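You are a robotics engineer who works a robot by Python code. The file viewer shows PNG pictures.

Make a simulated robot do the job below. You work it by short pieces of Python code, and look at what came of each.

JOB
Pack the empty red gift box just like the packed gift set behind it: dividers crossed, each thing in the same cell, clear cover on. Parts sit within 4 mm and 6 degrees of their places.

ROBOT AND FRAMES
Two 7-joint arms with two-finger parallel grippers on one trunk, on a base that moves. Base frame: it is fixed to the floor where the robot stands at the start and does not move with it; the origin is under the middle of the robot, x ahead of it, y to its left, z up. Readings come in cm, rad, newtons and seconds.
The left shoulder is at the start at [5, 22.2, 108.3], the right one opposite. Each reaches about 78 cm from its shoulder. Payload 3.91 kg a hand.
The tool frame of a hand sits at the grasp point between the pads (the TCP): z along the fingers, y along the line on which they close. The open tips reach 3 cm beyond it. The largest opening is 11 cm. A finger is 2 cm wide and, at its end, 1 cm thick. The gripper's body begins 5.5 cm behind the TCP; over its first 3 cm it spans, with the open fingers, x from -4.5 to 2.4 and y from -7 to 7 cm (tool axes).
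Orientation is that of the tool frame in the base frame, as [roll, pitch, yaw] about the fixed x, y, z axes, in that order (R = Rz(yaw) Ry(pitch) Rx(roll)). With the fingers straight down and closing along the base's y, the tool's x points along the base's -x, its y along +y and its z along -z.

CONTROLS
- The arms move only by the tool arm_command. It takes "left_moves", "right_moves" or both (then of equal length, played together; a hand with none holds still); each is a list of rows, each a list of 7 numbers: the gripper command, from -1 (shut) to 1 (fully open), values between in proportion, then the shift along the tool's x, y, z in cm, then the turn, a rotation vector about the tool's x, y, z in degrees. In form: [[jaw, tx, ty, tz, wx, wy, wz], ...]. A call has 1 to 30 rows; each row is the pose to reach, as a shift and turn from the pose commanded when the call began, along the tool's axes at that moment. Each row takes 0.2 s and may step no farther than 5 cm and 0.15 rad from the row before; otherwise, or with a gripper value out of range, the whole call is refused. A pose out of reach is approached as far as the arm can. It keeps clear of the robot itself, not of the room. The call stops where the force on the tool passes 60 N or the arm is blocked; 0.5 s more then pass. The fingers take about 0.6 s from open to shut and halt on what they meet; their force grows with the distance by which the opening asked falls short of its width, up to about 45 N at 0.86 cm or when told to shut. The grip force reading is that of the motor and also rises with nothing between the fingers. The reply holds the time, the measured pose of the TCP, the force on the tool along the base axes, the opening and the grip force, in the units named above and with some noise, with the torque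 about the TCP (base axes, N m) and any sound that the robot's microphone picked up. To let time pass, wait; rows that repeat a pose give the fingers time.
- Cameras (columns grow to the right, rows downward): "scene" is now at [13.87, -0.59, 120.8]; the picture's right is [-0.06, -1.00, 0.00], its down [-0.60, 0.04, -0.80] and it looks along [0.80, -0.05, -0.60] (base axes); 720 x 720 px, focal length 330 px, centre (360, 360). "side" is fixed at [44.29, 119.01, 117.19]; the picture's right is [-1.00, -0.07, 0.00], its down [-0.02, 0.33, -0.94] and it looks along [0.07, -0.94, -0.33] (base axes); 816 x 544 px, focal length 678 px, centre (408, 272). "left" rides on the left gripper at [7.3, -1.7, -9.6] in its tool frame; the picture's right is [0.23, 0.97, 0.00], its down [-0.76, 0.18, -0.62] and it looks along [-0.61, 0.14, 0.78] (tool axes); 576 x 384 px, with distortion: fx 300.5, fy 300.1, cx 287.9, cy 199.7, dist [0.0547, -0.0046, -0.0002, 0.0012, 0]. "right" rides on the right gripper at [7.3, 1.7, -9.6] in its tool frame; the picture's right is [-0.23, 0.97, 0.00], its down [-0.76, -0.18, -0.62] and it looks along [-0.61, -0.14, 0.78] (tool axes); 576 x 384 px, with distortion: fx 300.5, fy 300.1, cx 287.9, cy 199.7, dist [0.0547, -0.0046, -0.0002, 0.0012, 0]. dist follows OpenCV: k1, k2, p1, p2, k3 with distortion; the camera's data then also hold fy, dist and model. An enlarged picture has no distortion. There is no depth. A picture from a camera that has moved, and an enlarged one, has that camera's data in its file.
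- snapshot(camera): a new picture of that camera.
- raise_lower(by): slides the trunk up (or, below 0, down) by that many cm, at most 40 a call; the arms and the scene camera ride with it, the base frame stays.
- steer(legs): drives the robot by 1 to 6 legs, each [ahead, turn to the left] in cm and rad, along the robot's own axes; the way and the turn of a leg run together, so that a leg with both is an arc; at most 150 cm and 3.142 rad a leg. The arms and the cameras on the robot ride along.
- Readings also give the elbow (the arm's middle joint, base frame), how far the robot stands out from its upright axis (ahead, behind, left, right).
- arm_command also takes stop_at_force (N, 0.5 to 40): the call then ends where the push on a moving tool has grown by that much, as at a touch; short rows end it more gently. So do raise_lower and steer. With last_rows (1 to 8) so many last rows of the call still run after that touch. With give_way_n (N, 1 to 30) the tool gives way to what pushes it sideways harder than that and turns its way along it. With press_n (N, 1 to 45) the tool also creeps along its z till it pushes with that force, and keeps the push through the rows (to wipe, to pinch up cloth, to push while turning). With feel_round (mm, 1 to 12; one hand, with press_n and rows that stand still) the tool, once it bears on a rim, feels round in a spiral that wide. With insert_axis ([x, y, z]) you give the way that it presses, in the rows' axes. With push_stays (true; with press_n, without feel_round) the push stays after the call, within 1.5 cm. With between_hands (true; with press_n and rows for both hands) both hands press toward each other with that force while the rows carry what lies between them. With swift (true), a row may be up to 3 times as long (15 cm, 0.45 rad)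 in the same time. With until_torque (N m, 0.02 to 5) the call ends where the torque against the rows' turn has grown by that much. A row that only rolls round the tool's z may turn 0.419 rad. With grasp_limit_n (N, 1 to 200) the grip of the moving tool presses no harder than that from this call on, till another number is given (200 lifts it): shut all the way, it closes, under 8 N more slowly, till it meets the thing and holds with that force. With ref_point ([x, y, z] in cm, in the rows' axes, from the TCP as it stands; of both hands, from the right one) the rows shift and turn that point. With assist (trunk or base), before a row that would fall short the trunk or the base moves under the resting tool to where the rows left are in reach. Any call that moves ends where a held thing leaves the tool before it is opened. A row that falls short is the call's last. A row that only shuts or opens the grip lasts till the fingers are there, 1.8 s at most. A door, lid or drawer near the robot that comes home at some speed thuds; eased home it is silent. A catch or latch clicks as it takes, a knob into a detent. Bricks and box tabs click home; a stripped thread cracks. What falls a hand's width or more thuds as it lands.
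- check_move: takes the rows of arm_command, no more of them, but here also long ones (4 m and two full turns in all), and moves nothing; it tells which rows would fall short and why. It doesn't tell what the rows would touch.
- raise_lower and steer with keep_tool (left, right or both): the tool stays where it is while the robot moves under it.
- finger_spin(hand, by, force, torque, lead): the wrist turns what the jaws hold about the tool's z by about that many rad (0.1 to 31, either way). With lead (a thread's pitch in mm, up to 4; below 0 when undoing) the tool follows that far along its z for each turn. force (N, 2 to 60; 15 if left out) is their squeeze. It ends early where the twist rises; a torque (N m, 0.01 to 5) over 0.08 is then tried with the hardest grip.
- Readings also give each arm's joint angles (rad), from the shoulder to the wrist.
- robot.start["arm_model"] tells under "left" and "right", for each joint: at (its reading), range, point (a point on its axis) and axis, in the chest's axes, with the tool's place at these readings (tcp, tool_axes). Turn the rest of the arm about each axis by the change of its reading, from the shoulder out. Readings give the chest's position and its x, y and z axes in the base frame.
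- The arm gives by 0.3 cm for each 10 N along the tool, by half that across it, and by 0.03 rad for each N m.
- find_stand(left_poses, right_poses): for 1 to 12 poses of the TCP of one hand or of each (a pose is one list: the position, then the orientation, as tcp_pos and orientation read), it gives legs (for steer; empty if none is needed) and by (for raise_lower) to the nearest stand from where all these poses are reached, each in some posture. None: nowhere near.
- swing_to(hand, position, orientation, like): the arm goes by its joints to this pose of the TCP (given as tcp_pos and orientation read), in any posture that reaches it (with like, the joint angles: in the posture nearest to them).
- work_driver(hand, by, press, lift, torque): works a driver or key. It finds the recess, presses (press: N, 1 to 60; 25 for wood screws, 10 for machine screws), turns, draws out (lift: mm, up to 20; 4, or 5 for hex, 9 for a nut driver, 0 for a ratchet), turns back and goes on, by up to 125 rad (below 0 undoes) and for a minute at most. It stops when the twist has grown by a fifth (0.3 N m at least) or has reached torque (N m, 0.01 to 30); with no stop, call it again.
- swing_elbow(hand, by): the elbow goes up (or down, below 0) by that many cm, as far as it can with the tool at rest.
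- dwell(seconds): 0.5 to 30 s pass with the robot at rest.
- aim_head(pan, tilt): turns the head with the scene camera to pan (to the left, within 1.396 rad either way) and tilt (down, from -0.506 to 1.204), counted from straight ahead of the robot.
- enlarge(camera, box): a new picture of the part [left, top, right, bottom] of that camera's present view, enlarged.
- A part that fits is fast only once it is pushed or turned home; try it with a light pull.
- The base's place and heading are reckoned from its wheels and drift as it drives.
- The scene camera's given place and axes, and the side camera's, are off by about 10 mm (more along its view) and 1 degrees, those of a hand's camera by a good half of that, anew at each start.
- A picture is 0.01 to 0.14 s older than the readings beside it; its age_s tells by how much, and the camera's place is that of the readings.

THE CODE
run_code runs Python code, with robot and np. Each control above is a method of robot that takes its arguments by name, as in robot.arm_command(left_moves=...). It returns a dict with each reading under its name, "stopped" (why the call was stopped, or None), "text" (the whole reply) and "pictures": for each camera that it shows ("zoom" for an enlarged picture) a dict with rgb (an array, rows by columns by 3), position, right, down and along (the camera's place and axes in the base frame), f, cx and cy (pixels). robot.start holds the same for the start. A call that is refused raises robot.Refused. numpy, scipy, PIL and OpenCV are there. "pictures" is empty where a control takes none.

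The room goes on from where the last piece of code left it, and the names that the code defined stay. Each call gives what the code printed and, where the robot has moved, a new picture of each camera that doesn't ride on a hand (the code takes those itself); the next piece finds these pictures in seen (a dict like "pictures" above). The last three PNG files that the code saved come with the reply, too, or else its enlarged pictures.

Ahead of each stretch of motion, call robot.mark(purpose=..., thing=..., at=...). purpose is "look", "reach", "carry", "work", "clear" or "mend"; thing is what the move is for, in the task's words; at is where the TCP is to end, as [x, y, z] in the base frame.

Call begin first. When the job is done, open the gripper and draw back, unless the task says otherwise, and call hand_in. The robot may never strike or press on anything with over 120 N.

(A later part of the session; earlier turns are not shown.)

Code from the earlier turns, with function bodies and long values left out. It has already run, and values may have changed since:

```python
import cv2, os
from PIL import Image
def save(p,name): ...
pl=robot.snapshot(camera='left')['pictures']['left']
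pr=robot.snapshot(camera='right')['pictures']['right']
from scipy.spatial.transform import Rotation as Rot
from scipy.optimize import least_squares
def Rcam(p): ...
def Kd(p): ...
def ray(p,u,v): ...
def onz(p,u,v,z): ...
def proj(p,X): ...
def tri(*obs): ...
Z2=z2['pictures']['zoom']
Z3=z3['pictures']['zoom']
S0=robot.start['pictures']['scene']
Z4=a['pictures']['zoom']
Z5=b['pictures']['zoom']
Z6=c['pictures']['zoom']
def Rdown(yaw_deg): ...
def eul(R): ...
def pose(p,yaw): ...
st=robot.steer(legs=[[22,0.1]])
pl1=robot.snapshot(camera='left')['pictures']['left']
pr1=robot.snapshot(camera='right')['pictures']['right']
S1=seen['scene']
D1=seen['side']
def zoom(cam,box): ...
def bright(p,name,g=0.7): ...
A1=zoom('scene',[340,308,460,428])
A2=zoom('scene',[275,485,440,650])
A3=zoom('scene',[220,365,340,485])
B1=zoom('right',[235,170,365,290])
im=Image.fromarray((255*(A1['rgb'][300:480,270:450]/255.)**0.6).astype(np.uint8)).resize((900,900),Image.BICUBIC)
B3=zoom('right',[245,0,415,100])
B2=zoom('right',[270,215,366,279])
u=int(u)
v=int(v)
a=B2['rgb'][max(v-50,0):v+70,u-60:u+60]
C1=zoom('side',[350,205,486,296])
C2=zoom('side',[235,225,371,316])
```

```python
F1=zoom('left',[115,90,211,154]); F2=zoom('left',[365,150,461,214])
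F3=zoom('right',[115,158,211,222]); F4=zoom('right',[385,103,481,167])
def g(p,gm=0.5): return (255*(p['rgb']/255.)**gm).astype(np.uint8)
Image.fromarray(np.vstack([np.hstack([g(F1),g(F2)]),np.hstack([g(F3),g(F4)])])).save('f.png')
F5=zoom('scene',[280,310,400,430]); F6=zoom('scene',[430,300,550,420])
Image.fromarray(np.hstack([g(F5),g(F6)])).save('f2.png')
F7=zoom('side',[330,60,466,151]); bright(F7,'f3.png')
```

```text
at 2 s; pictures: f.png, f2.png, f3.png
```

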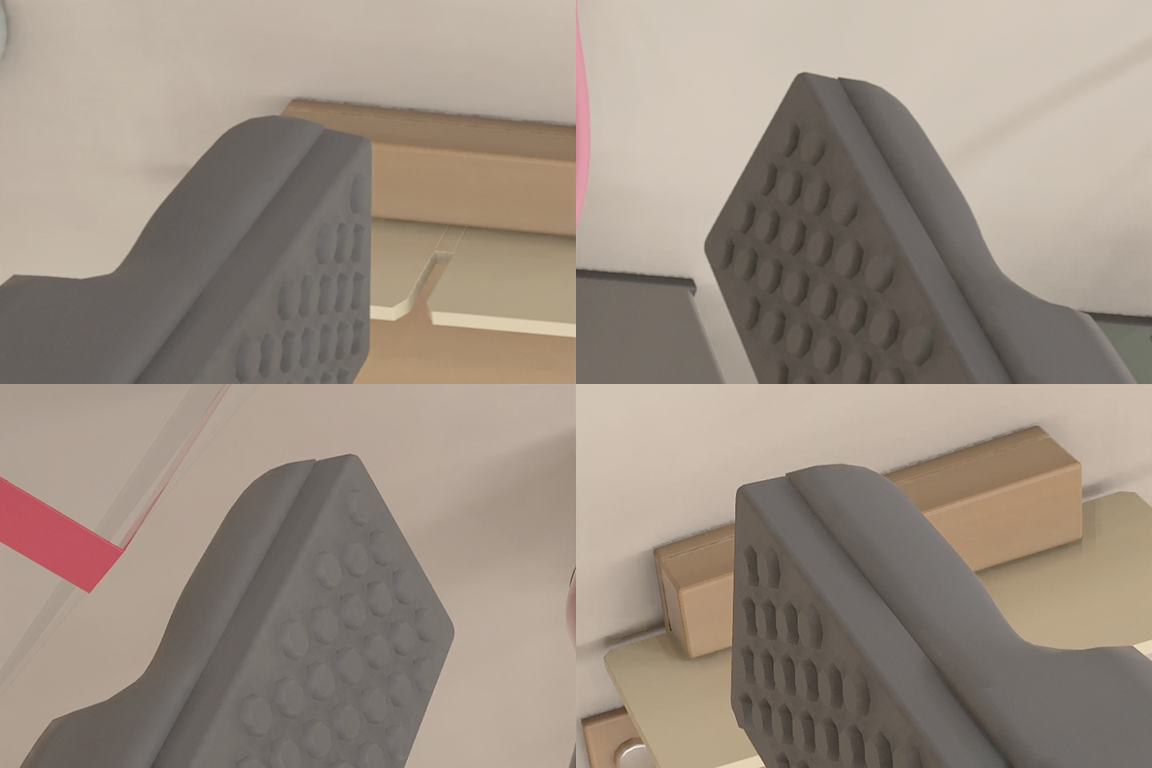

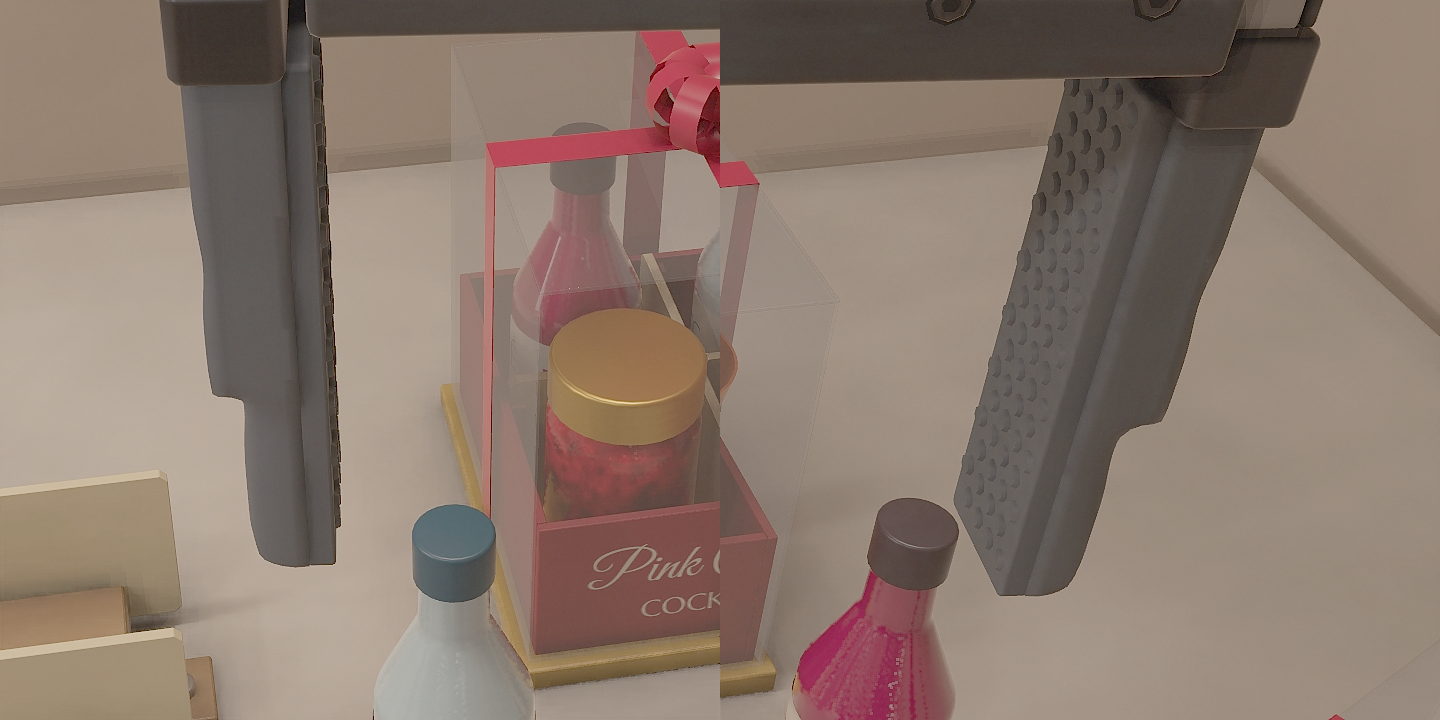

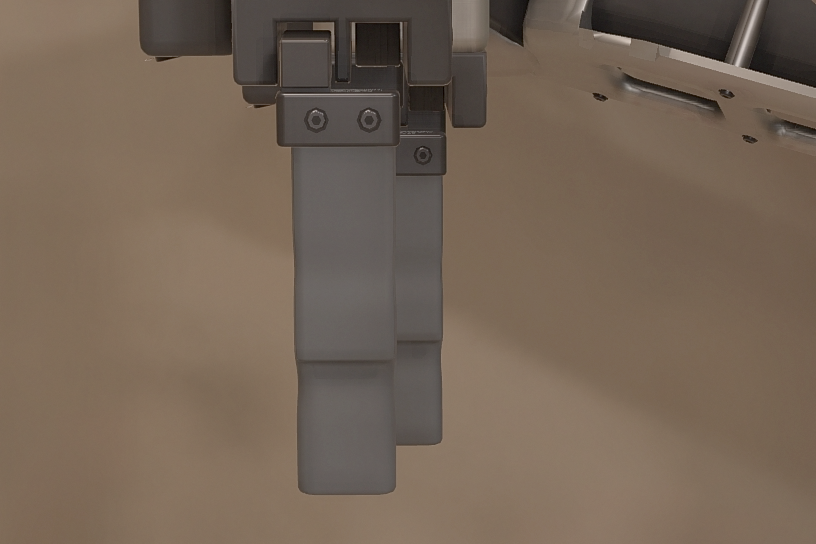

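```python
s=robot.snapshot(camera='left'); print(s.keys()); print(s['text'])
for i in range(3):
    s=robot.snapshot(camera='left'); p=s['pictures']['left']; print(p['position'],p['right'].tolist(),p['along'].tolist())
print(pl1['position'],pl1['right'].tolist(),pl1['along'].tolist())
def toolpose(s,h): return np.array(s[h+'_tcp_pos'],float),Rot.from_euler('xyz',s[h+'_orientation']).as_matrix()
for s_,h,p in [(robot.start,'left',pl),(st,'left',pl1),(robot.start,'right',pr),(st,'right',pr1)]:
    t,R=toolpose(s_,h); print(h,R.T@(p['position']-t),(R.T@Rcam(p)).T.round(4).tolist())
cm=robot.check_move(left_moves=[[1,0,0,0,0,0,0]]); print(cm)
```

```text
dict_keys(['stopped', 'text', 'taken', 'pictures'])
taken
[ 47.23  22.28 116.94] [-0.3301, 0.9439, -0.001] [0.5893, 0.2052, -0.7815]
[ 47.23  22.28 116.94] [-0.3301, 0.9439, -0.001] [0.5893, 0.2052, -0.7815]
[ 47.23  22.28 116.94] [-0.3301, 0.9439, -0.001] [0.5893, 0.2052, -0.7815]
[ 47.23  22.28 116.94] [-0.3301, 0.9439, -0.001] [0.5893, 0.2052, -0.7815]
left [ 7.295 -1.816 -9.624] [[0.2252, 0.9743, -0.0013], [-0.7621, 0.1753, -0.6233], [-0.607, 0.1413, 0.782]]
left [ 7.16  -1.785 -9.541] [[0.2268, 0.9739, -0.0027], [-0.7615, 0.1756, -0.6239], [-0.6071, 0.1436, 0.7815]]
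right [ 7.223  1.574 -9.556] [[-0.2269, 0.9739, 0.0008], [-0.7617, -0.177, -0.6232], [-0.6069, -0.142, 0.782]]
right [ 7.3    1.622 -9.664] [[-0.229, 0.9734, 0.0001], [-0.7598, -0.1786, -0.6252], [-0.6085, -0.1432, 0.7805]]
{'stopped': None, 'text': 'every row is in reach', 'every row is in reach': '', 'pictures': {}}
at 2 s; pictures: scene, side
```

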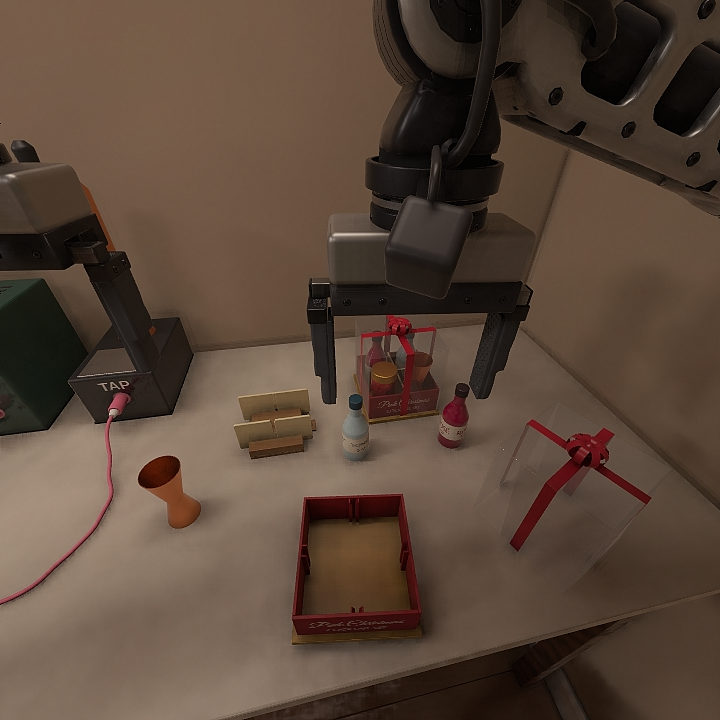

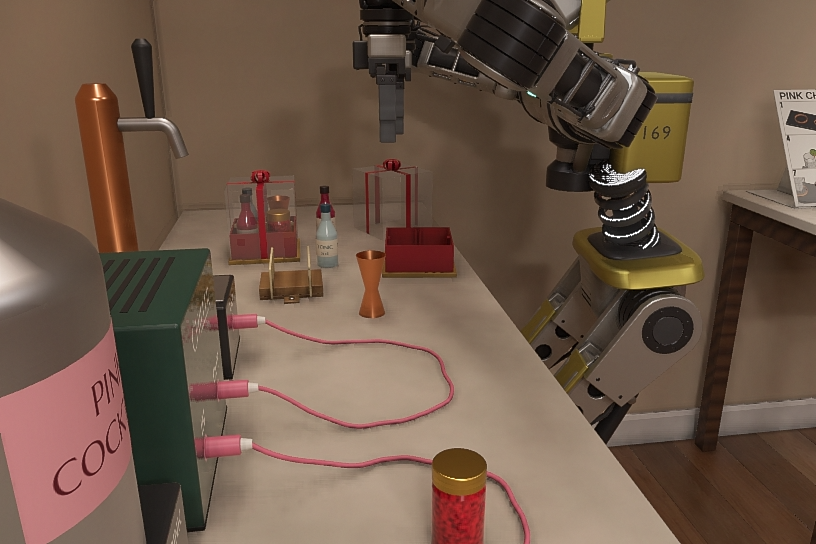

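```python
G1=zoom('left',[150,100,270,180+10]); G2=zoom('right',[375,100,525,210]); G3=zoom('right',[0,40,190,200]); G4=zoom('left',[20,0,200,145])
Image.fromarray(np.vstack([np.hstack([g(G1,.7),g(G2,.7)]),np.hstack([g(G3,.7),g(G4,.7)])])).save('g.png')
G5=zoom('scene',[465,390,685,610]); bright(G5,'g5.png',0.6)
G6=zoom('side',[300,150,450,250]); bright(G6,'g6.png',0.7)
```

```text
at 2 s; pictures: g.png, g5.png, g6.png
```

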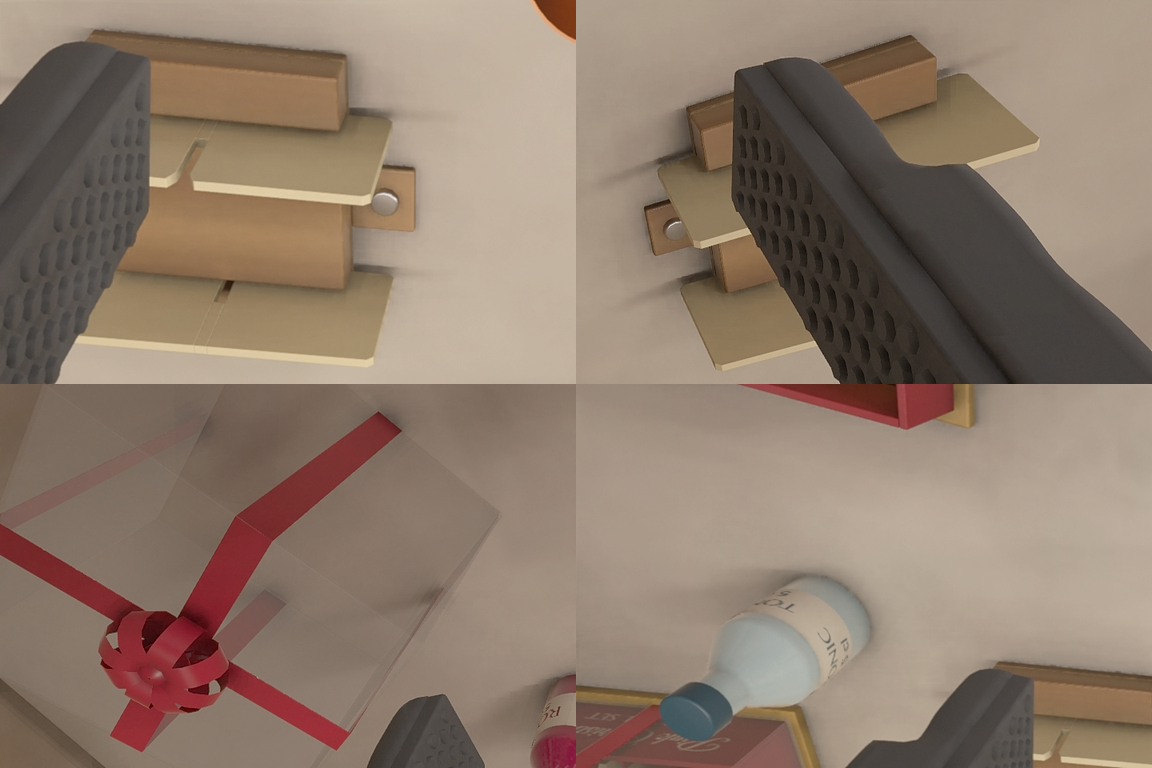

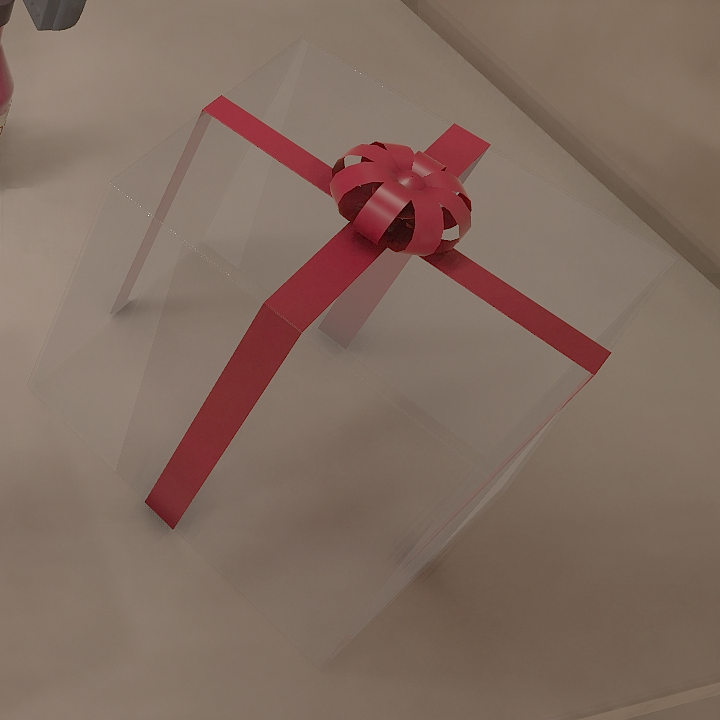

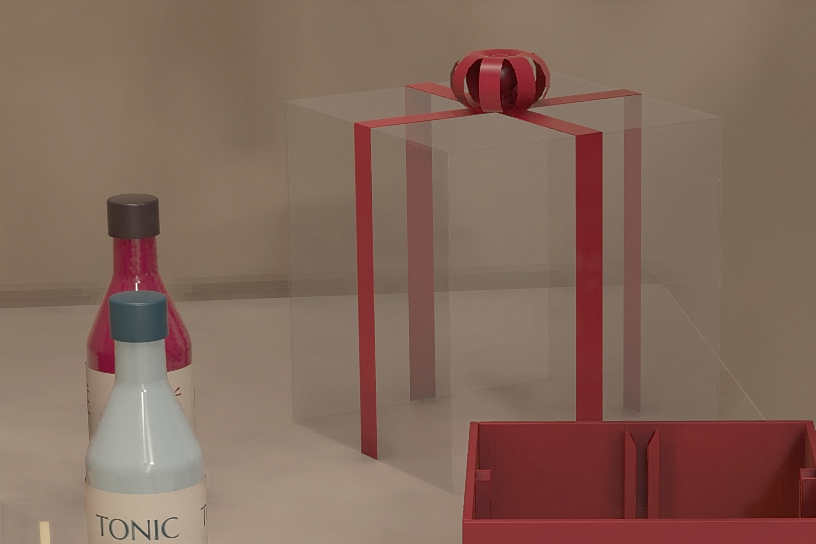

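```python
def mount(h):
    s=-1 if h=='left' else 1
    a=np.arctan2(0.2281,0.9736); 
    right=np.array([-s*np.sin(a),np.cos(a),0]); rad=np.array([np.cos(a),s*np.sin(a),0]); zz=np.array([0,0,1.])
    al=-0.6238*rad+0.7816*zz; al/=np.linalg.norm(al); dn=np.cross(al,right)
    return np.array([7.27,s*1.70,-9.6]),np.array([right,dn,al]).T
def toolfrom(p,h):
    m,M=mount(h); R=Rcam(p)@M.T; return np.array(p['position'])-R@m,R
TL1=toolfrom(pl1,'left');TR1=toolfrom(pr1,'right'); print(TL1,TR1)
OBS=[]  # (pic,type,epoch,name,u,v,sigma)
def add(p,typ,ep,sig=1.5,**k):
    for n,(u,v) in k.items(): OBS.append((p,typ,ep,n,u,v,sig))
add(A2,'scene',1,FL=(75,572),FR=(640,558),BL=(126,53),BR=(559,38),bFLt=(72,689),bFRt=(644,657),bFLb=(75,698))
add(C1,'side',1,BL=(211,243),FL=(623,243),BR=(220,134),FR=(596,133),bBLt=(194,411),bFLt=(640,409),bFLb=(640,432))
add(B3,'right',1,BR=(106,283),BL=(518,192))
add(G4,'left',1,BL=(331,46),bBLt=(394,43),ton=(113,330))
add(Z2,'scene',0,FL=(261,558),BL=(270,368),BR=(521,346),FR=(558,530),bFLt=(263,653),bFLb=(264,662))
add(Z6,'right',0,BR=(230,357),BL=(465,304))
add(G5,'scene',1,Pa=(266,305),Pb=(301,332),Pa0=(145,503),Pb0=(173,529),Qa=(203,110),Qb=(221,95),Ra=(455,124),Rb=(490,146),Ta=(611,353),Tb=(593,376),bow=(412,182))
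add(G3,'right',1,Pa=(271,157),Pb=(237,132),Pa0=(401,46),Pb0=(379,28),Qa=(351,350),Qb=(337,366),Ra=(142,367),Rb=(110,350),bow=(151,293))
add(G6,'side',1,Pa=(576,135),Pb=(602,131),Qa=(370,127),Qb=(354,122),Ra=(405,85),Rb=(430,83),Ta=(625,90),Tb=(641,93),ton=(138,296),ros=(133,198))
add(Z4,'scene',0,Pa=(281,319),Pb=(314,337),Pa0=(219,647),Pb0=(248,666),Qa=(247,177),Qb=(269,163))
add(F5,'scene',1,ton=(454,531)); add(F6,'scene',1,ros=(198,522)); add(B1,'right',1,ton=(441,68),ros=(26,180),mFa=(256,290),mFb=(223,295),mFR=(119,180),mFL=(384,114))
add(A3,'scene',1,AL=(87,361),AR=(534.5,302),DL=(114,192),DR=(520.5,144))
add(C2,'side',1,AL=(445.5,243),AR=(438.5,125),DL=(210.5,255),DR=(223,135))
add(G1,'left',1,AL=(361.5,200.5),DL=(366.5,363))
add(G2,'right',1,AL=(461,145),AR=(125,245),DR=(145,366))
add(Z5,'scene',0,2.0,AL=(79,338),AR=(585,262),DL=(85,195),DR=(557,129))
add(A1,'scene',1,mFa=(401,280),mFb=(448,275),mFL=(177,537),mFR=(597,487),mBL=(100,287),mbFL=(170,686),mbFR=(594,626),mbBL=(80,397),mLa=(127,156),mLb=(134,180))
add(Z3,'side',1,mBL=(179,338),mFR=(478,254),mbBL=(176,459),mbFL=(499,444),mbFR=(497,357),mLa=(300,135),mLb=(332,133))
add(pl,'left',0,0.8,FR=(62,100),BL=(179,192),bFLt=(186,98))
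add(pr1,'right',1,0.8,); 
FOBS=[] # (pic,type,toolpose,sx,sy,u,v,sig)
for p,t,T,L_ in [(F1,'left',TL1,[(1,-1,370,139),(-1,-1,368,355)]),(F2,'left',TL1,[(1,1,225,72),(-1,1,128,246)]),(F3,'right',TR1,[(1,-1,356,70),(-1,-1,455,248)]),(F4,'right',TR1,[(1,1,161,103),(-1,1,155,328)]),(F5,'scene',TR1,[(1,1,336,564)]),(F6,'scene',TR1,[(1,-1,279,595),(-1,-1,233,500)])]:
    for sx,sy,u,v in L_: FOBS.append((p,t,T,sx,sy,u,v,3.0))
TY=['scene','side','left','right']
CAL={t:np.zeros(6) for t in TY}; EP0=np.zeros(3)
def fix(p,typ,ep=1,cal=None,e0=None):
    c=(cal or CAL)[typ]; R=Rcam(p); o=np.array(p['position'],float)+R@c[:3]; R=R@Rot.from_rotvec(c[3:]).as_matrix()
    if ep==0 and typ!='side':
        e=EP0 if e0 is None else e0; Z=Rot.from_euler('z',e[2]).as_matrix(); o=Z@o+np.array([e[0],e[1],0]); R=Z@R
    q=dict(p); q.update(position=o,right=R[:,0],down=R[:,1],along=R[:,2]); return q
def BA(verbose=True):
    global CAL,EP0,PT,FING
    names=sorted({o[3] for o in OBS}); names=[n for n in names if sum(o[3]==n for o in OBS)>1]
    X0=[tri(*[(fix(o[0],o[1],o[2]),o[4],o[5]) for o in OBS if o[3]==n])[0] for n in names]
    x0=np.concatenate([CAL[t] for t in TY]+[EP0,[0.95,5.5,3.0]]+X0)
    ob=[o for o in OBS if o[3] in names]
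    groups={}
    for i,o in enumerate(ob): groups.setdefault(id(o[0]),[]).append(i)
    idx=np.array([names.index(o[3]) for o in ob]); uv=np.array([o[4:6] for o in ob],float); sg=np.array([o[6] for o in ob])
    def res(x):
        cal={t:x[6*i:6*i+6] for i,t in enumerate(TY)}; e0=x[24:27]; fg=x[27:30]; P=x[30:].reshape(-1,3)
        r=np.zeros((len(ob),2))
        for gi in groups.values():
            o=ob[gi[0]]; r[gi]=(proj(fix(o[0],o[1],o[2],cal,e0),P[idx[gi]])-uv[gi])/sg[gi,None]
        out=[r.ravel()]
        for p,t,T,sx,sy,u,v,s in FOBS:
            out.append((proj(fix(p,t,1,cal),T[0]+T[1]@(fg*[sx,sy,1]))[0]-[u,v])/s)
        for t in TY:
            k=1 if t in('scene','side') else 0.55
            out.append(cal[t][:3]/(k*np.array([.7,.7,1.2]))); out.append(cal[t][3:]/(k*0.012))
        out.append(e0/[.5,.5,.01]); out.append((fg-[0.95,5.5,3.0])/[.1,.06,.06])
        return np.concatenate(out)
    sol=least_squares(res,x0,loss='soft_l1',f_scale=1.5,x_scale='jac')
    x=sol.x; CAL={t:x[6*i:6*i+6] for i,t in enumerate(TY)}; EP0=x[24:27]; FING=x[27:30]; PT=dict(zip(names,x[30:].reshape(-1,3)))
    r=res(x); C=np.linalg.pinv(sol.jac.T@sol.jac); sd=np.sqrt(np.diag(C))
    if verbose:
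        for i,t in enumerate(TY): print(t,CAL[t][:3],np.degrees(CAL[t][3:]),'sd',sd[6*i:6*i+3],np.degrees(sd[6*i+3:6*i+6]))
        print(EP0,FING,'rms',np.sqrt(np.mean(r**2)))
        for i,o in enumerate(ob):
            if np.abs(r[2*i:2*i+2]).max()>1.7: print('out',o[1:6],r[2*i:2*i+2]*o[6])
        print('fing',r[2*len(ob):2*len(ob)+2*len(FOBS)]*3)
        for i,n in enumerate(names): print(n,PT[n],sd[30+3*i:33+3*i])
BA()
```

```text
(array([ 54.284,  24.733, 107.342]), array([[-0.994, -0.106,  0.001],
       [-0.106,  0.994, -0.001],
       [-0.   , -0.001, -1.   ]])) (array([ 55.405,  -1.19 , 104.897]), array([[-0.995, -0.105, -0.   ],
       [-0.105,  0.995,  0.   ],
       [ 0.   ,  0.   , -1.   ]]))
scene [0.432 0.472 0.883] [ 0.171  0.242 -0.423] sd [0.095 0.074 0.144] [0.104 0.166 0.116]
side [ 0.181 -0.066  0.774] [ 0.297 -0.311 -0.04 ] sd [0.345 0.425 0.542] [0.184 0.156 0.141]
left [-0.034  0.15  -0.641] [-0.095 -0.352 -0.352] sd [0.069 0.064 0.118] [0.178 0.222 0.105]
right [-0.119 -0.537 -0.004] [-0.919  0.024  0.157] sd [0.053 0.058 0.116] [0.153 0.174 0.1  ]
[-0.132  0.086  0.003] [0.959 5.529 2.996] rms 0.6533130961235406
out ('side', 1, 'FL', 623, 243) [-6.37  -0.873]
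out ('right', 1, 'ton', 441, 68) [0.433 3.794]
out ('right', 1, 'mFL', 384, 114) [-7.808 -0.883]
out ('left', 0, 'BL', 179, 192) [0.119 2.663]
fing [ 0.404 -1.144  0.815 -0.983 -0.961  0.276 -0.421  2.154 -0.931  1.656  0.916  1.009 -0.592 -0.446  0.609 -3.37   0.271  0.061  0.446 -0.304 -0.454 -1.061]
AL [67.074 20.868 83.819] [0.136 0.098 0.162]
AR [69.556 10.54  83.816] [0.139 0.074 0.157]
BL [56.698  8.936 83.64 ] [0.097 0.06  0.156]
BR [57.718 -2.758 83.643] [0.098 0.059 0.158]
DL [72.878 22.232 83.802] [0.16  0.106 0.164]
DR [75.346 11.912 83.791] [0.162 0.084 0.158]
FL [45.247  7.907 83.633] [0.093 0.064 0.166]
FR [46.074 -3.759 83.645] [0.088 0.057 0.166]
Pa [ 55.161 -15.972  90.958] [0.096 0.101 0.146]
Pa0 [ 55.152 -15.957  78.154] [0.126 0.125 0.222]
Pb [ 54.261 -16.633  90.979] [0.094 0.103 0.146]
Pb0 [ 54.299 -16.695  78.12 ] [0.123 0.127 0.22 ]
Qa [ 62.937 -16.859  90.969] [0.12  0.114 0.15 ]
Qb [ 63.653 -17.739  91.008] [0.123 0.119 0.151]
Ra [ 62.71  -25.53   91.003] [0.131 0.18  0.169]
Rb [ 61.792 -26.263  90.964] [0.129 0.185 0.171]
Ta [ 54.041 -25.335  90.978] [0.115 0.178 0.173]
Tb [ 53.301 -24.344  91.017] [0.112 0.17  0.171]
bBLt [57.168  9.515 78.806] [0.109 0.105 0.181]
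bFLb [44.442  8.379 78.116] [0.094 0.072 0.185]
bFLt [44.445  8.358 78.794] [0.093 0.07  0.182]
bow [ 58.576 -21.257  92.758] [0.159 0.21  0.227]
mBL [85.176  4.292 83.654] [0.206 0.1   0.167]
mFL [74.466  1.681 83.294] [0.636 0.089 0.629]
mFR [76.594 -9.785 83.689] [0.174 0.11  0.172]
mFa [76.023 -3.718 90.883] [0.924 0.138 0.692]
mFb [75.292 -4.778 91.6  ] [0.907 0.161 0.676]
mLa [80.023  3.313 91.717] [0.18  0.076 0.139]
mLb [78.818  3.078 91.757] [0.174 0.073 0.138]
mbBL [85.532  4.957 78.878] [0.21  0.11  0.184]
mbFL [73.261  1.688 78.75 ] [0.157 0.089 0.18 ]
mbFR [ 76.135 -10.372  78.833] [0.173 0.124 0.191]
ros [ 70.832 -11.349  89.355] [0.144 0.096 0.15 ]
ton [67.732  3.494 89.286] [0.127 0.055 0.14 ]
at 2 s; pictures: none, as the robot has not moved
```

```python
def rep(p,name,uv):
    global OBS
    OBS=[o for o in OBS if not(o[0] is p and o[3]==name)]+[o[:4]+tuple(uv)+o[6:] for o in OBS if o[0] is p and o[3]==name and uv is not None]
rep(A2,'FL',(74,585)); rep(Z2,'FL',(261,563)); OBS=[o for o in OBS if o[3]!='mFL']
BA(False)
for n in ['FL','FR','BL','BR','AL','AR','DL','DR']: print(n,PT[n])
sc=lambda p,ep=1: fix(p,'scene',ep); sd_=lambda p: fix(p,'side')
W1=zoom('scene',[480,130,720,370]); bright(W1,'w1.png',0.6)
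W2=zoom('side',[130,130,250,230]); bright(W2,'w2.png',0.6)
Image.fromarray(g(S0,0.55)[380:720,380:720]).resize((680,680),Image.BICUBIC).save('w3.png')
def onplane(p,u,v,P0,n):
    o,r=ray(p,u,v); return o+r*((P0-o)@n)/(r@n)
e=PT['AL']-PT['AR']; e/=np.linalg.norm(e); nA=np.array([e[1],-e[0],0]); print(np.degrees(np.arctan2(nA[1],nA[0])))
cA=(PT['AL']+PT['AR'])/2; cB=(PT['DL']+PT['DR'])/2
for n,uv in [('topL',(87,365)),('L',(81,374)),('Lb',(122,497)),('botL',(131,503)),('R',(542,309)),('Rb',(557,438)),('botR',(551,444)),('slotL',(322,408)),('slotR',(339,406)),('chL',(300,338)),('chR',(332,333))]:
    X=onplane(sc(A3),*uv,cA-0.14*nA,nA); print(n,round((X-cA)@e,2),round(X[2],2))
print('thick',np.linalg.norm(onplane(sd_(C2),439,250,PT['AL'],e)-onplane(sd_(C2),451,250,PT['AL'],e)))
print('rack top',onplane(sd_(C2),525,362,cA+e*4,e))
```

```text
FL [45.07   7.889 83.582]
FR [46.086 -3.761 83.621]
BL [56.711  8.937 83.623]
BR [57.734 -2.76  83.622]
AL [67.091 20.869 83.804]
AR [69.577 10.538 83.798]
DL [72.9   22.23  83.784]
DR [75.372 11.911 83.773]
13.529009991553302
topL 5.31 83.8
L 5.51 83.52
Lb 5.49 78.91
botL 5.32 78.63
R -5.49 83.66
Rb -5.49 78.79
botR -5.32 78.59
slotL 0.2 81.18
slotR -0.22 81.16
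chL 0.35 83.76
chR -0.42 83.79
thick 0.3060331174690228
rack top [65.541 19.148 79.946]
at 2 s; pictures: w1.png, w2.png, w3.png
```

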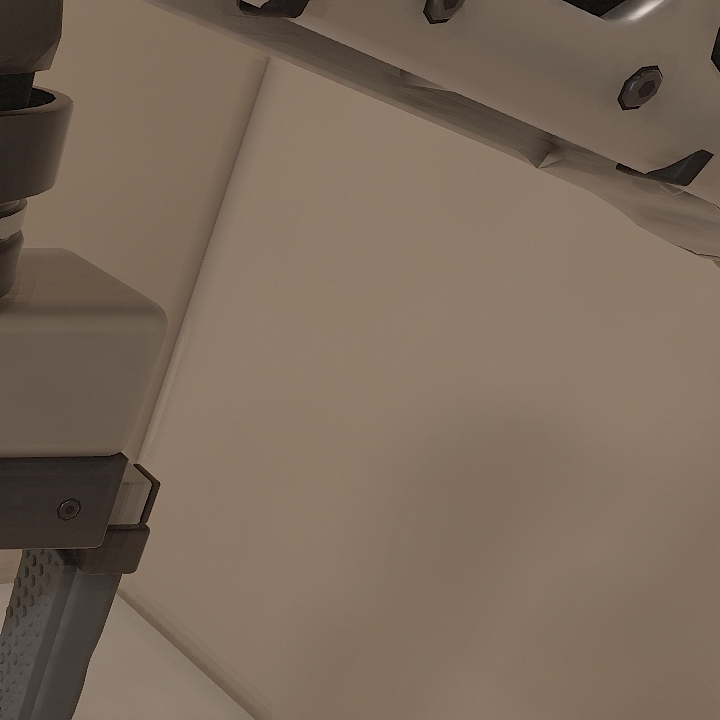

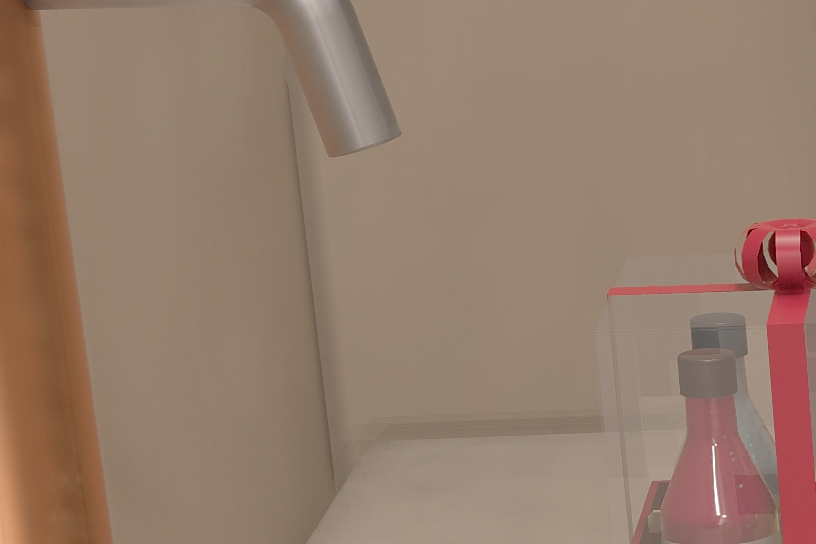

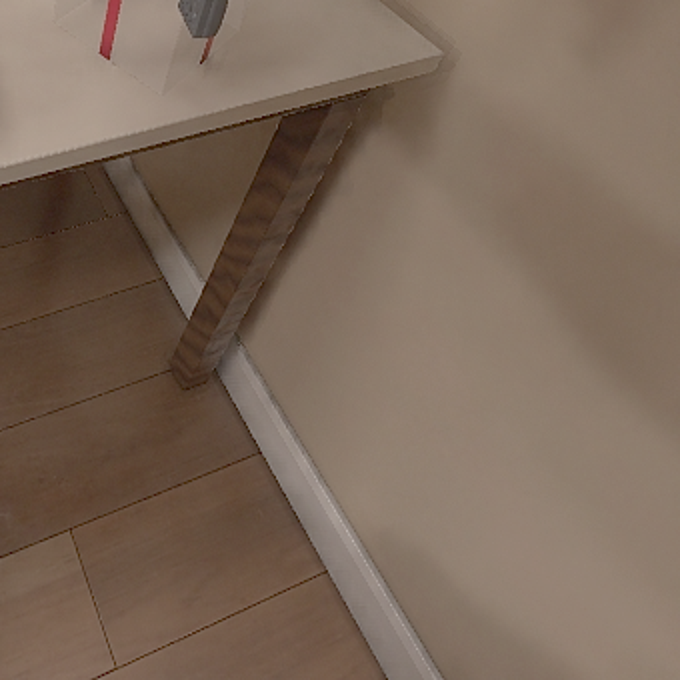

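```python
o1,r1=ray(sc(W1),200,272); o2,r2=ray(sd_(W2),312,300)
t=np.linalg.solve(np.array([r1[:2],-r2[:2]]).T,(o2-o1)[:2]); WC=o1+r1*t[0]; print('corner',WC)
for uv in [(385,678),(222,378),(105,170)]: print(onz(sc(S0,0),380+uv[0]/2,380+uv[1]/2,0))
print(onz(sc(S0,0),380+443/2,380+54/2,78.1))
wn=np.array([-np.sin(np.radians(13.5)),np.cos(np.radians(13.5)),0])
def wall(p): return float((np.array(p)-WC)@wn)
print('elbow to wall',wall(st['right_elbow']))
from scipy.spatial.transform import Slerp
from scipy.interpolate import CubicSpline, PchipInterpolator
CMD={'left':[TL1[0].copy(),TL1[1].copy()],'right':[TR1[0].copy(),TR1[1].copy()]}
JAW={'left':1.0,'right':1.0}
def jaw(op): return float(np.clip(2*op/11.0-1,-1,1))
def now(h): return toolfrom(robot.snapshot(camera=h)['pictures'][h],h)
def path(h,way,n=None,vmax=4.2,wmax=0.135,start=None):
    """way: list of (pos,R,jaw). Smooth path through them; returns list of (pos,R,jaw)"""
    p0,R0=start or CMD[h]
    P=np.array([p0]+[w[0] for w in way],float); Rs=Rot.from_matrix([R0]+[w[1] for w in way]); J=[JAW[h]]+[w[2] for w in way]
    d=[max(np.linalg.norm(P[i+1]-P[i])/vmax,(Rs[i+1]*Rs[i].inv()).magnitude()/wmax,0.3) for i in range(len(way))]
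    s=np.concatenate([[0],np.cumsum(d)]); f=PchipInterpolator(s,P); sl=Slerp(s,Rs)
    N=n or max(2,int(np.ceil(s[-1])))
    while True:
        u=np.linspace(0,1,N+1); u=0.55*u+0.45*(3*u**2-2*u**3); ss=np.clip(u*s[-1],0,s[-1])
        pp=f(ss); rr=sl(ss)
        if n or (np.linalg.norm(np.diff(pp,axis=0),axis=1).max()<=vmax*1.12 and (rr[1:]*rr[:-1].inv()).magnitude().max()<=wmax*1.08): break
        N+=1
    return [(pp[i],rr[i].as_matrix(),float(np.interp(ss[i],s,J))) for i in range(1,N+1)]
def rows(h,pts):
    p0,R0=CMD[h]
    return [[j]+[float(x) for x in R0.T@(p-p0)]+[float(x) for x in np.degrees(Rot.from_matrix(R0.T@R).as_rotvec())] for p,R,j in pts]
def go(left=None,right=None,check=False,vmax=4.2,raw=False,**kw):
    global last
    W={h:w for h,w in (('left',left),('right',right)) if w}
    P={h:(w if raw else path(h,w,vmax=vmax)) for h,w in W.items()}
    N=max(len(p) for p in P.values())
    for h in P:
        if len(P[h])<N: P[h]=P[h]+[P[h][-1]]*(N-len(P[h])) if raw else path(h,W[h],n=N,vmax=vmax)
    args={h+'_moves':rows(h,P[h]) for h in P}
    if check: print(N,'rows:',robot.check_move(**args)['text']); return
    last=robot.arm_command(**args,**kw)
    print('rows',N,'stopped:',last['stopped'],'t',last['t'])
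    for h in P:
        JAW[h]=P[h][-1][2]; T=now(h)
        if last['stopped'] or kw.get('press_n') or kw.get('give_way_n'): CMD[h]=[T[0],T[1]]
        else: CMD[h]=[np.array(P[h][-1][0]),P[h][-1][1]]
        print(h,'at',T[0],'err',T[0]-P[h][-1][0],np.degrees(Rot.from_matrix(T[1]@P[h][-1][1].T).as_rotvec()),'F',last[h+'_contact_force'],'Tq',last[h+'_ft_torque'],'open',last[h+'_opening'],'grip',last[h+'_grip_force'],'elbow',last[h+'_elbow'],'wall %.1f'%wall(last[h+'_elbow']),'q',last[h+'_joint angles'])
    print('chest',last['chest position'])
    return last
YA=13.5-90
wl=[(np.array([cA[0],cA[1],90.5]),Rdown(YA),jaw(3.2))]
wr=[(np.array([69.,-13.,103.]),Rdown(13.5),jaw(6))]
go(wl,wr,check=True)
```

```text
corner [112.233 -35.158 101.59 ]
[ 22.915 -55.236   0.   ]
[ 56.964 -47.562   0.   ]
[ 97.546 -37.574   0.   ]
[ 53.683 -46.763  78.1  ]
elbow to wall 19.2241155166831
13 rows: every row is in reach
at 2 s; pictures: scene, side
```

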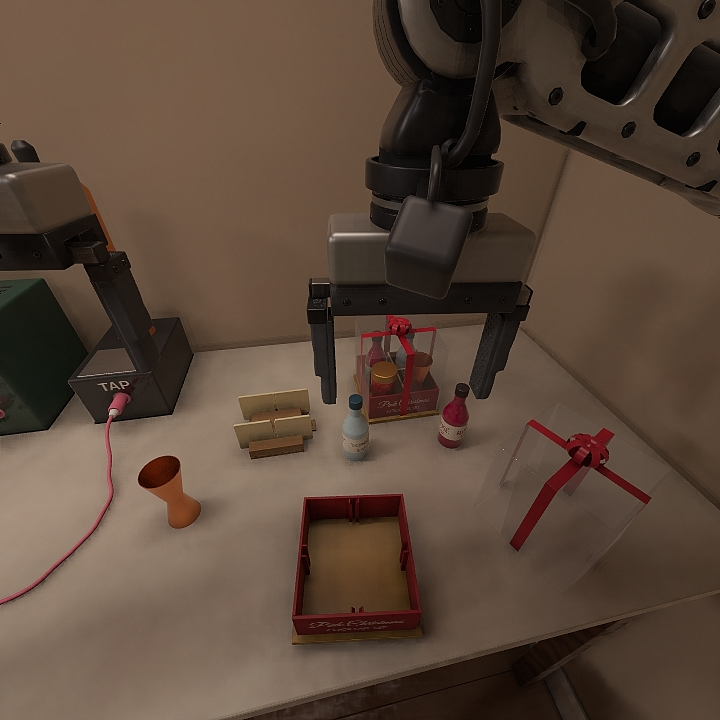

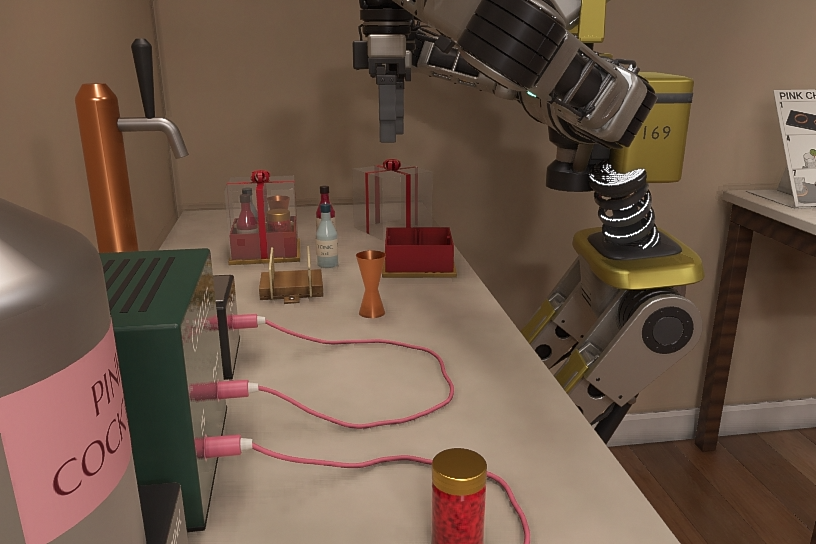

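```python
robot.mark(purpose='reach',thing='slot-up divider',at=[float(cA[0]),float(cA[1]),84.9])
wl=[(np.array([cA[0],cA[1],89.5]),Rdown(YA),jaw(3.2))]
go(wl,wr)
pl2=robot.snapshot(camera='left')['pictures']['left']; pr2=robot.snapshot(camera='right')['pictures']['right']
Image.fromarray(np.hstack([g(pl2,.7),g(pr2,.7)])).save('h.png')
H1=zoom('scene',[215,350,335,470]); bright(H1,'h1.png')
H2=zoom('side',[235,190,385,290]); bright(H2,'h2.png')
```

```text
rows 13 stopped: None t 5.1
left at [68.394 15.726 89.393] err [ 0.06   0.022 -0.107] [-0.187  0.325 -0.185] F [0.1, 0.7, 0.0] Tq [0.03, -0.01, 0.03] open 3.2 grip 0.0 elbow [49.99, 38.19, 109.12] wall 85.9 q [1.581, 0.468, -1.592, 1.531, 1.587, -1.553, -0.382]
right at [ 69.131 -12.998 102.954] err [ 0.131  0.002 -0.046] [ 0.042 -0.032 -0.071] F [-0.8, 0.2, -0.8] Tq [0.0, 0.02, -0.03] open 6.02 grip 0.1 elbow [53.4, -35.73, 114.41] wall 13.2 q [1.824, 0.726, -1.484, 1.628, -1.363, 1.81, -2.332]
chest [21.46, 1.05, 108.56]
at 5 s; pictures: scene, side, h.png, h1.png, h2.png
```

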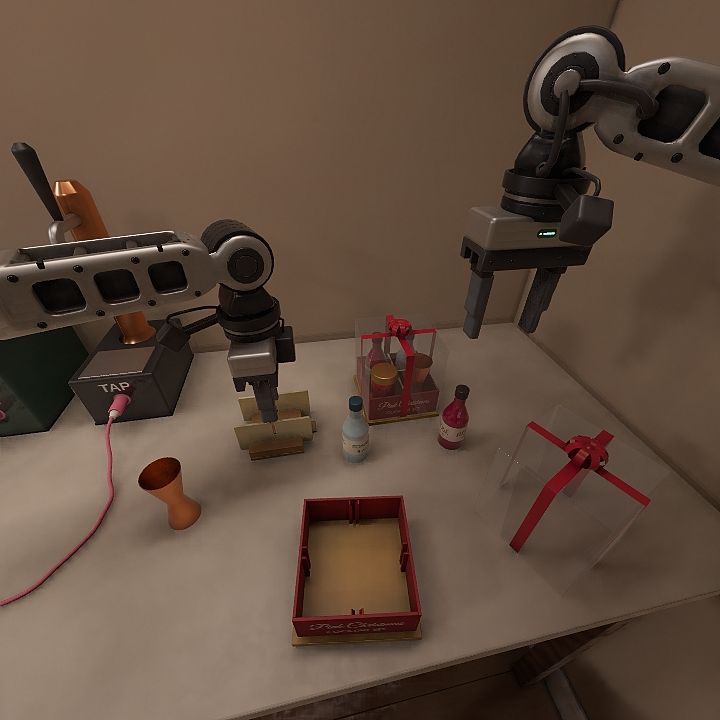

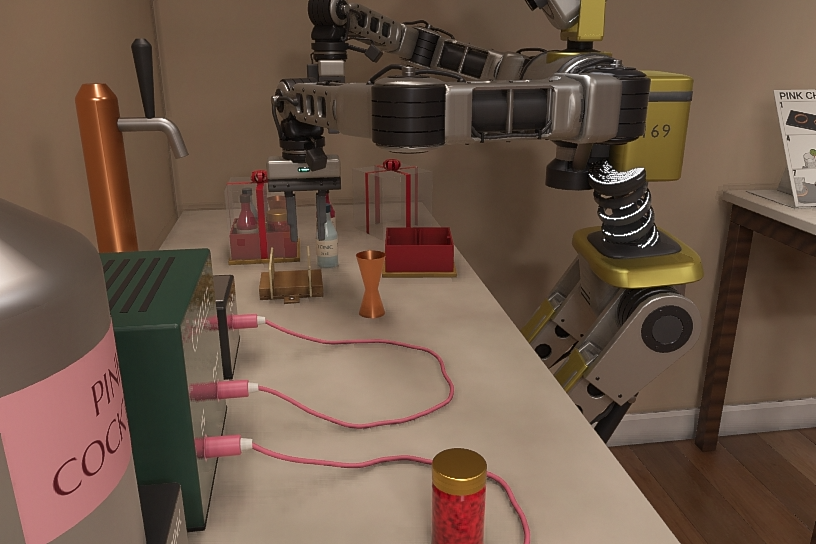

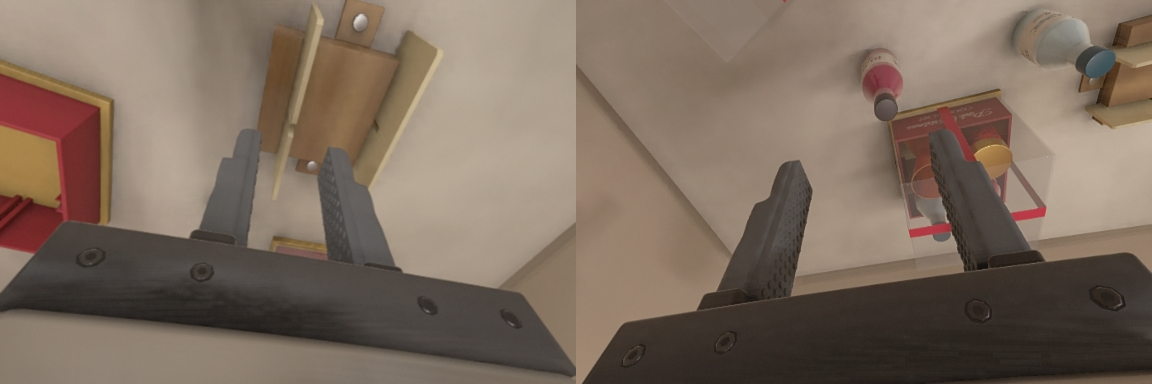

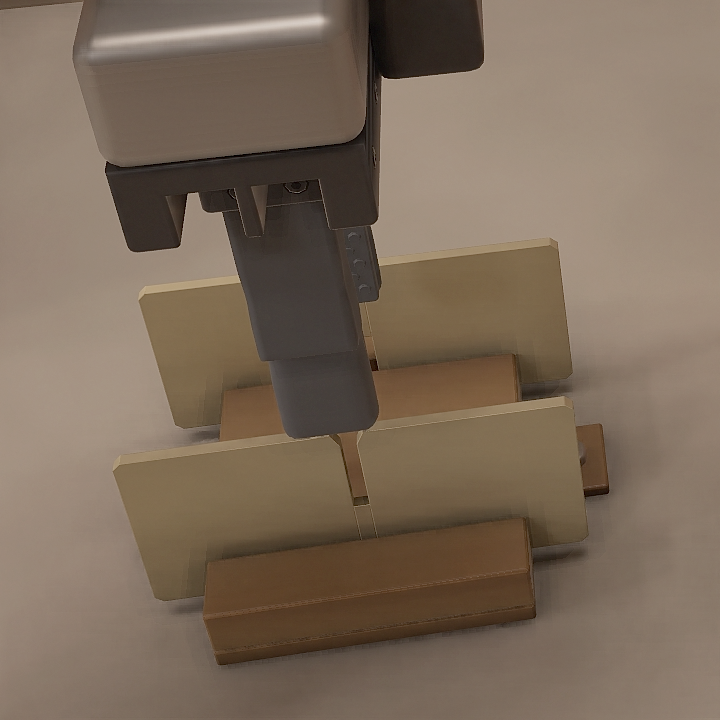

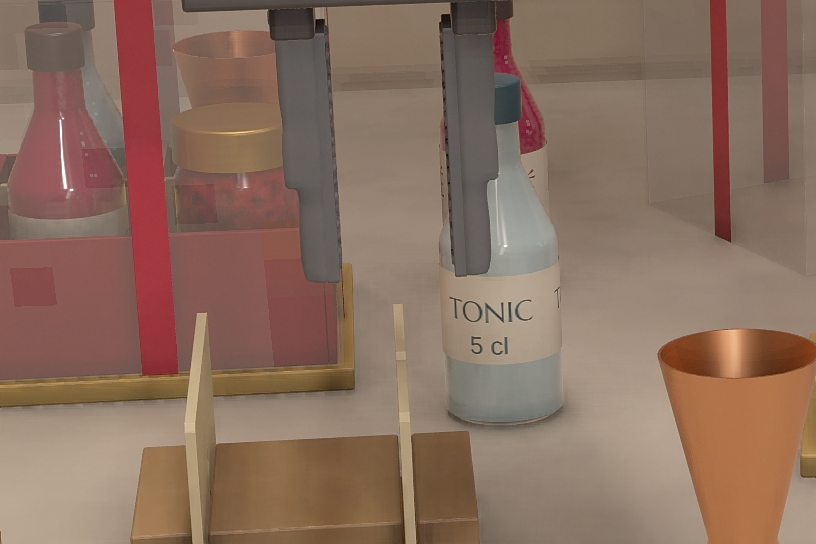

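```python
I1=zoom('left',[250,0,460,210]); I2=zoom('left',[0,60,180,240])
def overlay(p,typ,pts,gm=0.7,ep=1):
    im=g(p,gm).copy(); q=fix(p,typ,ep)
    for n in pts:
        X=PT[n] if isinstance(n,str) else n
        u,v=proj(q,X)[0]
        if isinstance(n,str): print(n,round(u,1),round(v,1),end='; ')
        cv2.circle(im,(int(round(u*16)),int(round(v*16))),24,(0,255,0),-1,cv2.LINE_AA,4)
    print(); return im
a=overlay(I1,'left',['AL','AR','DL','DR']); b=overlay(I2,'left',['BL','BR','bBLt'])
Image.fromarray(np.hstack([a,b])).save('i.png')
c=overlay(H1,'scene',['AL','AR','DL','DR']); Image.fromarray(c).save('i2.png')
```

```text
AL 219.3 47.8; AR 136.4 370.2; DL 437.8 107.9; DR 290.9 399.1; 
BL 156.1 174.6; BR 176.3 430.1; bBLt 258.4 96.7; 
AL 118.5 459.3; AR 564.0 400.5; DL 144.9 290.0; DR 550.2 241.9;
at 5 s; pictures: i.png, i2.png
```

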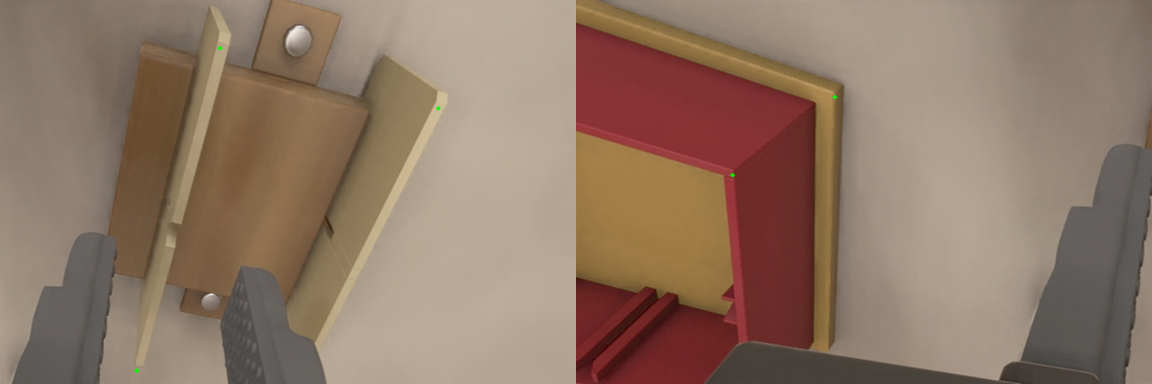

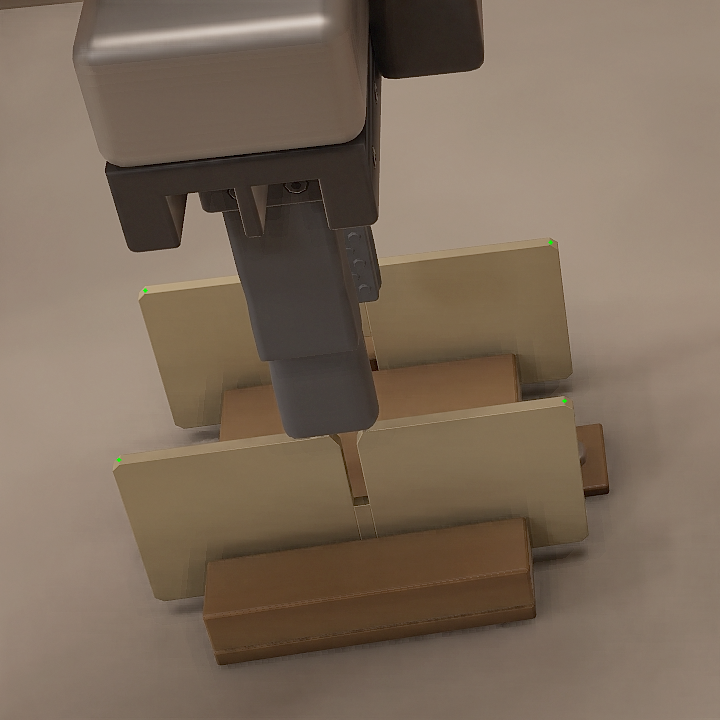

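```python
I3=zoom('left',[290,10,460,100]); I4=zoom('left',[235,120,355,200]); I5=zoom('left',[40,85,136,149]); I6=zoom('right',[480,20,576,84])
Image.fromarray(np.vstack([np.hstack([g(I3,.8),g(I4,.8)]),np.hstack([g(I5,.7),g(I6,.7)])])).save('i.png')
overlay(I3,'left',['AL','DL']);overlay(I4,'left',['AR']);overlay(I5,'left',['BL','bBLt']);overlay(I6,'right',['ton','AR'])
I7=zoom('right',[270,40,480,250]); I8=zoom('right',[280,70,376,134])
Image.fromarray(np.hstack([overlay(I7,'right',['mbFL','mbFR','mFR','mLa','mLb']),overlay(I8,'right',['ros','mbFR','mFR'])])).save('i2.png')
```

```text
AL 92.8 91.4; DL 498.7 203.0; 
AR 178.8 396.4; 
BL 123.1 337.7; bBLt 409.2 119.8; 
ton 276.9 253.0; AR 473.3 272.7; 
mbFL 374.8 91.7; mbFR 172.8 137.2; mFR 187.8 180.7; mLa 457.4 319.7; mLb 462.3 302.0; 
ros 178.8 230.8; mbFR 183.9 274.6; mFR 233.1 416.9;
at 5 s; pictures: i.png, i2.png
```

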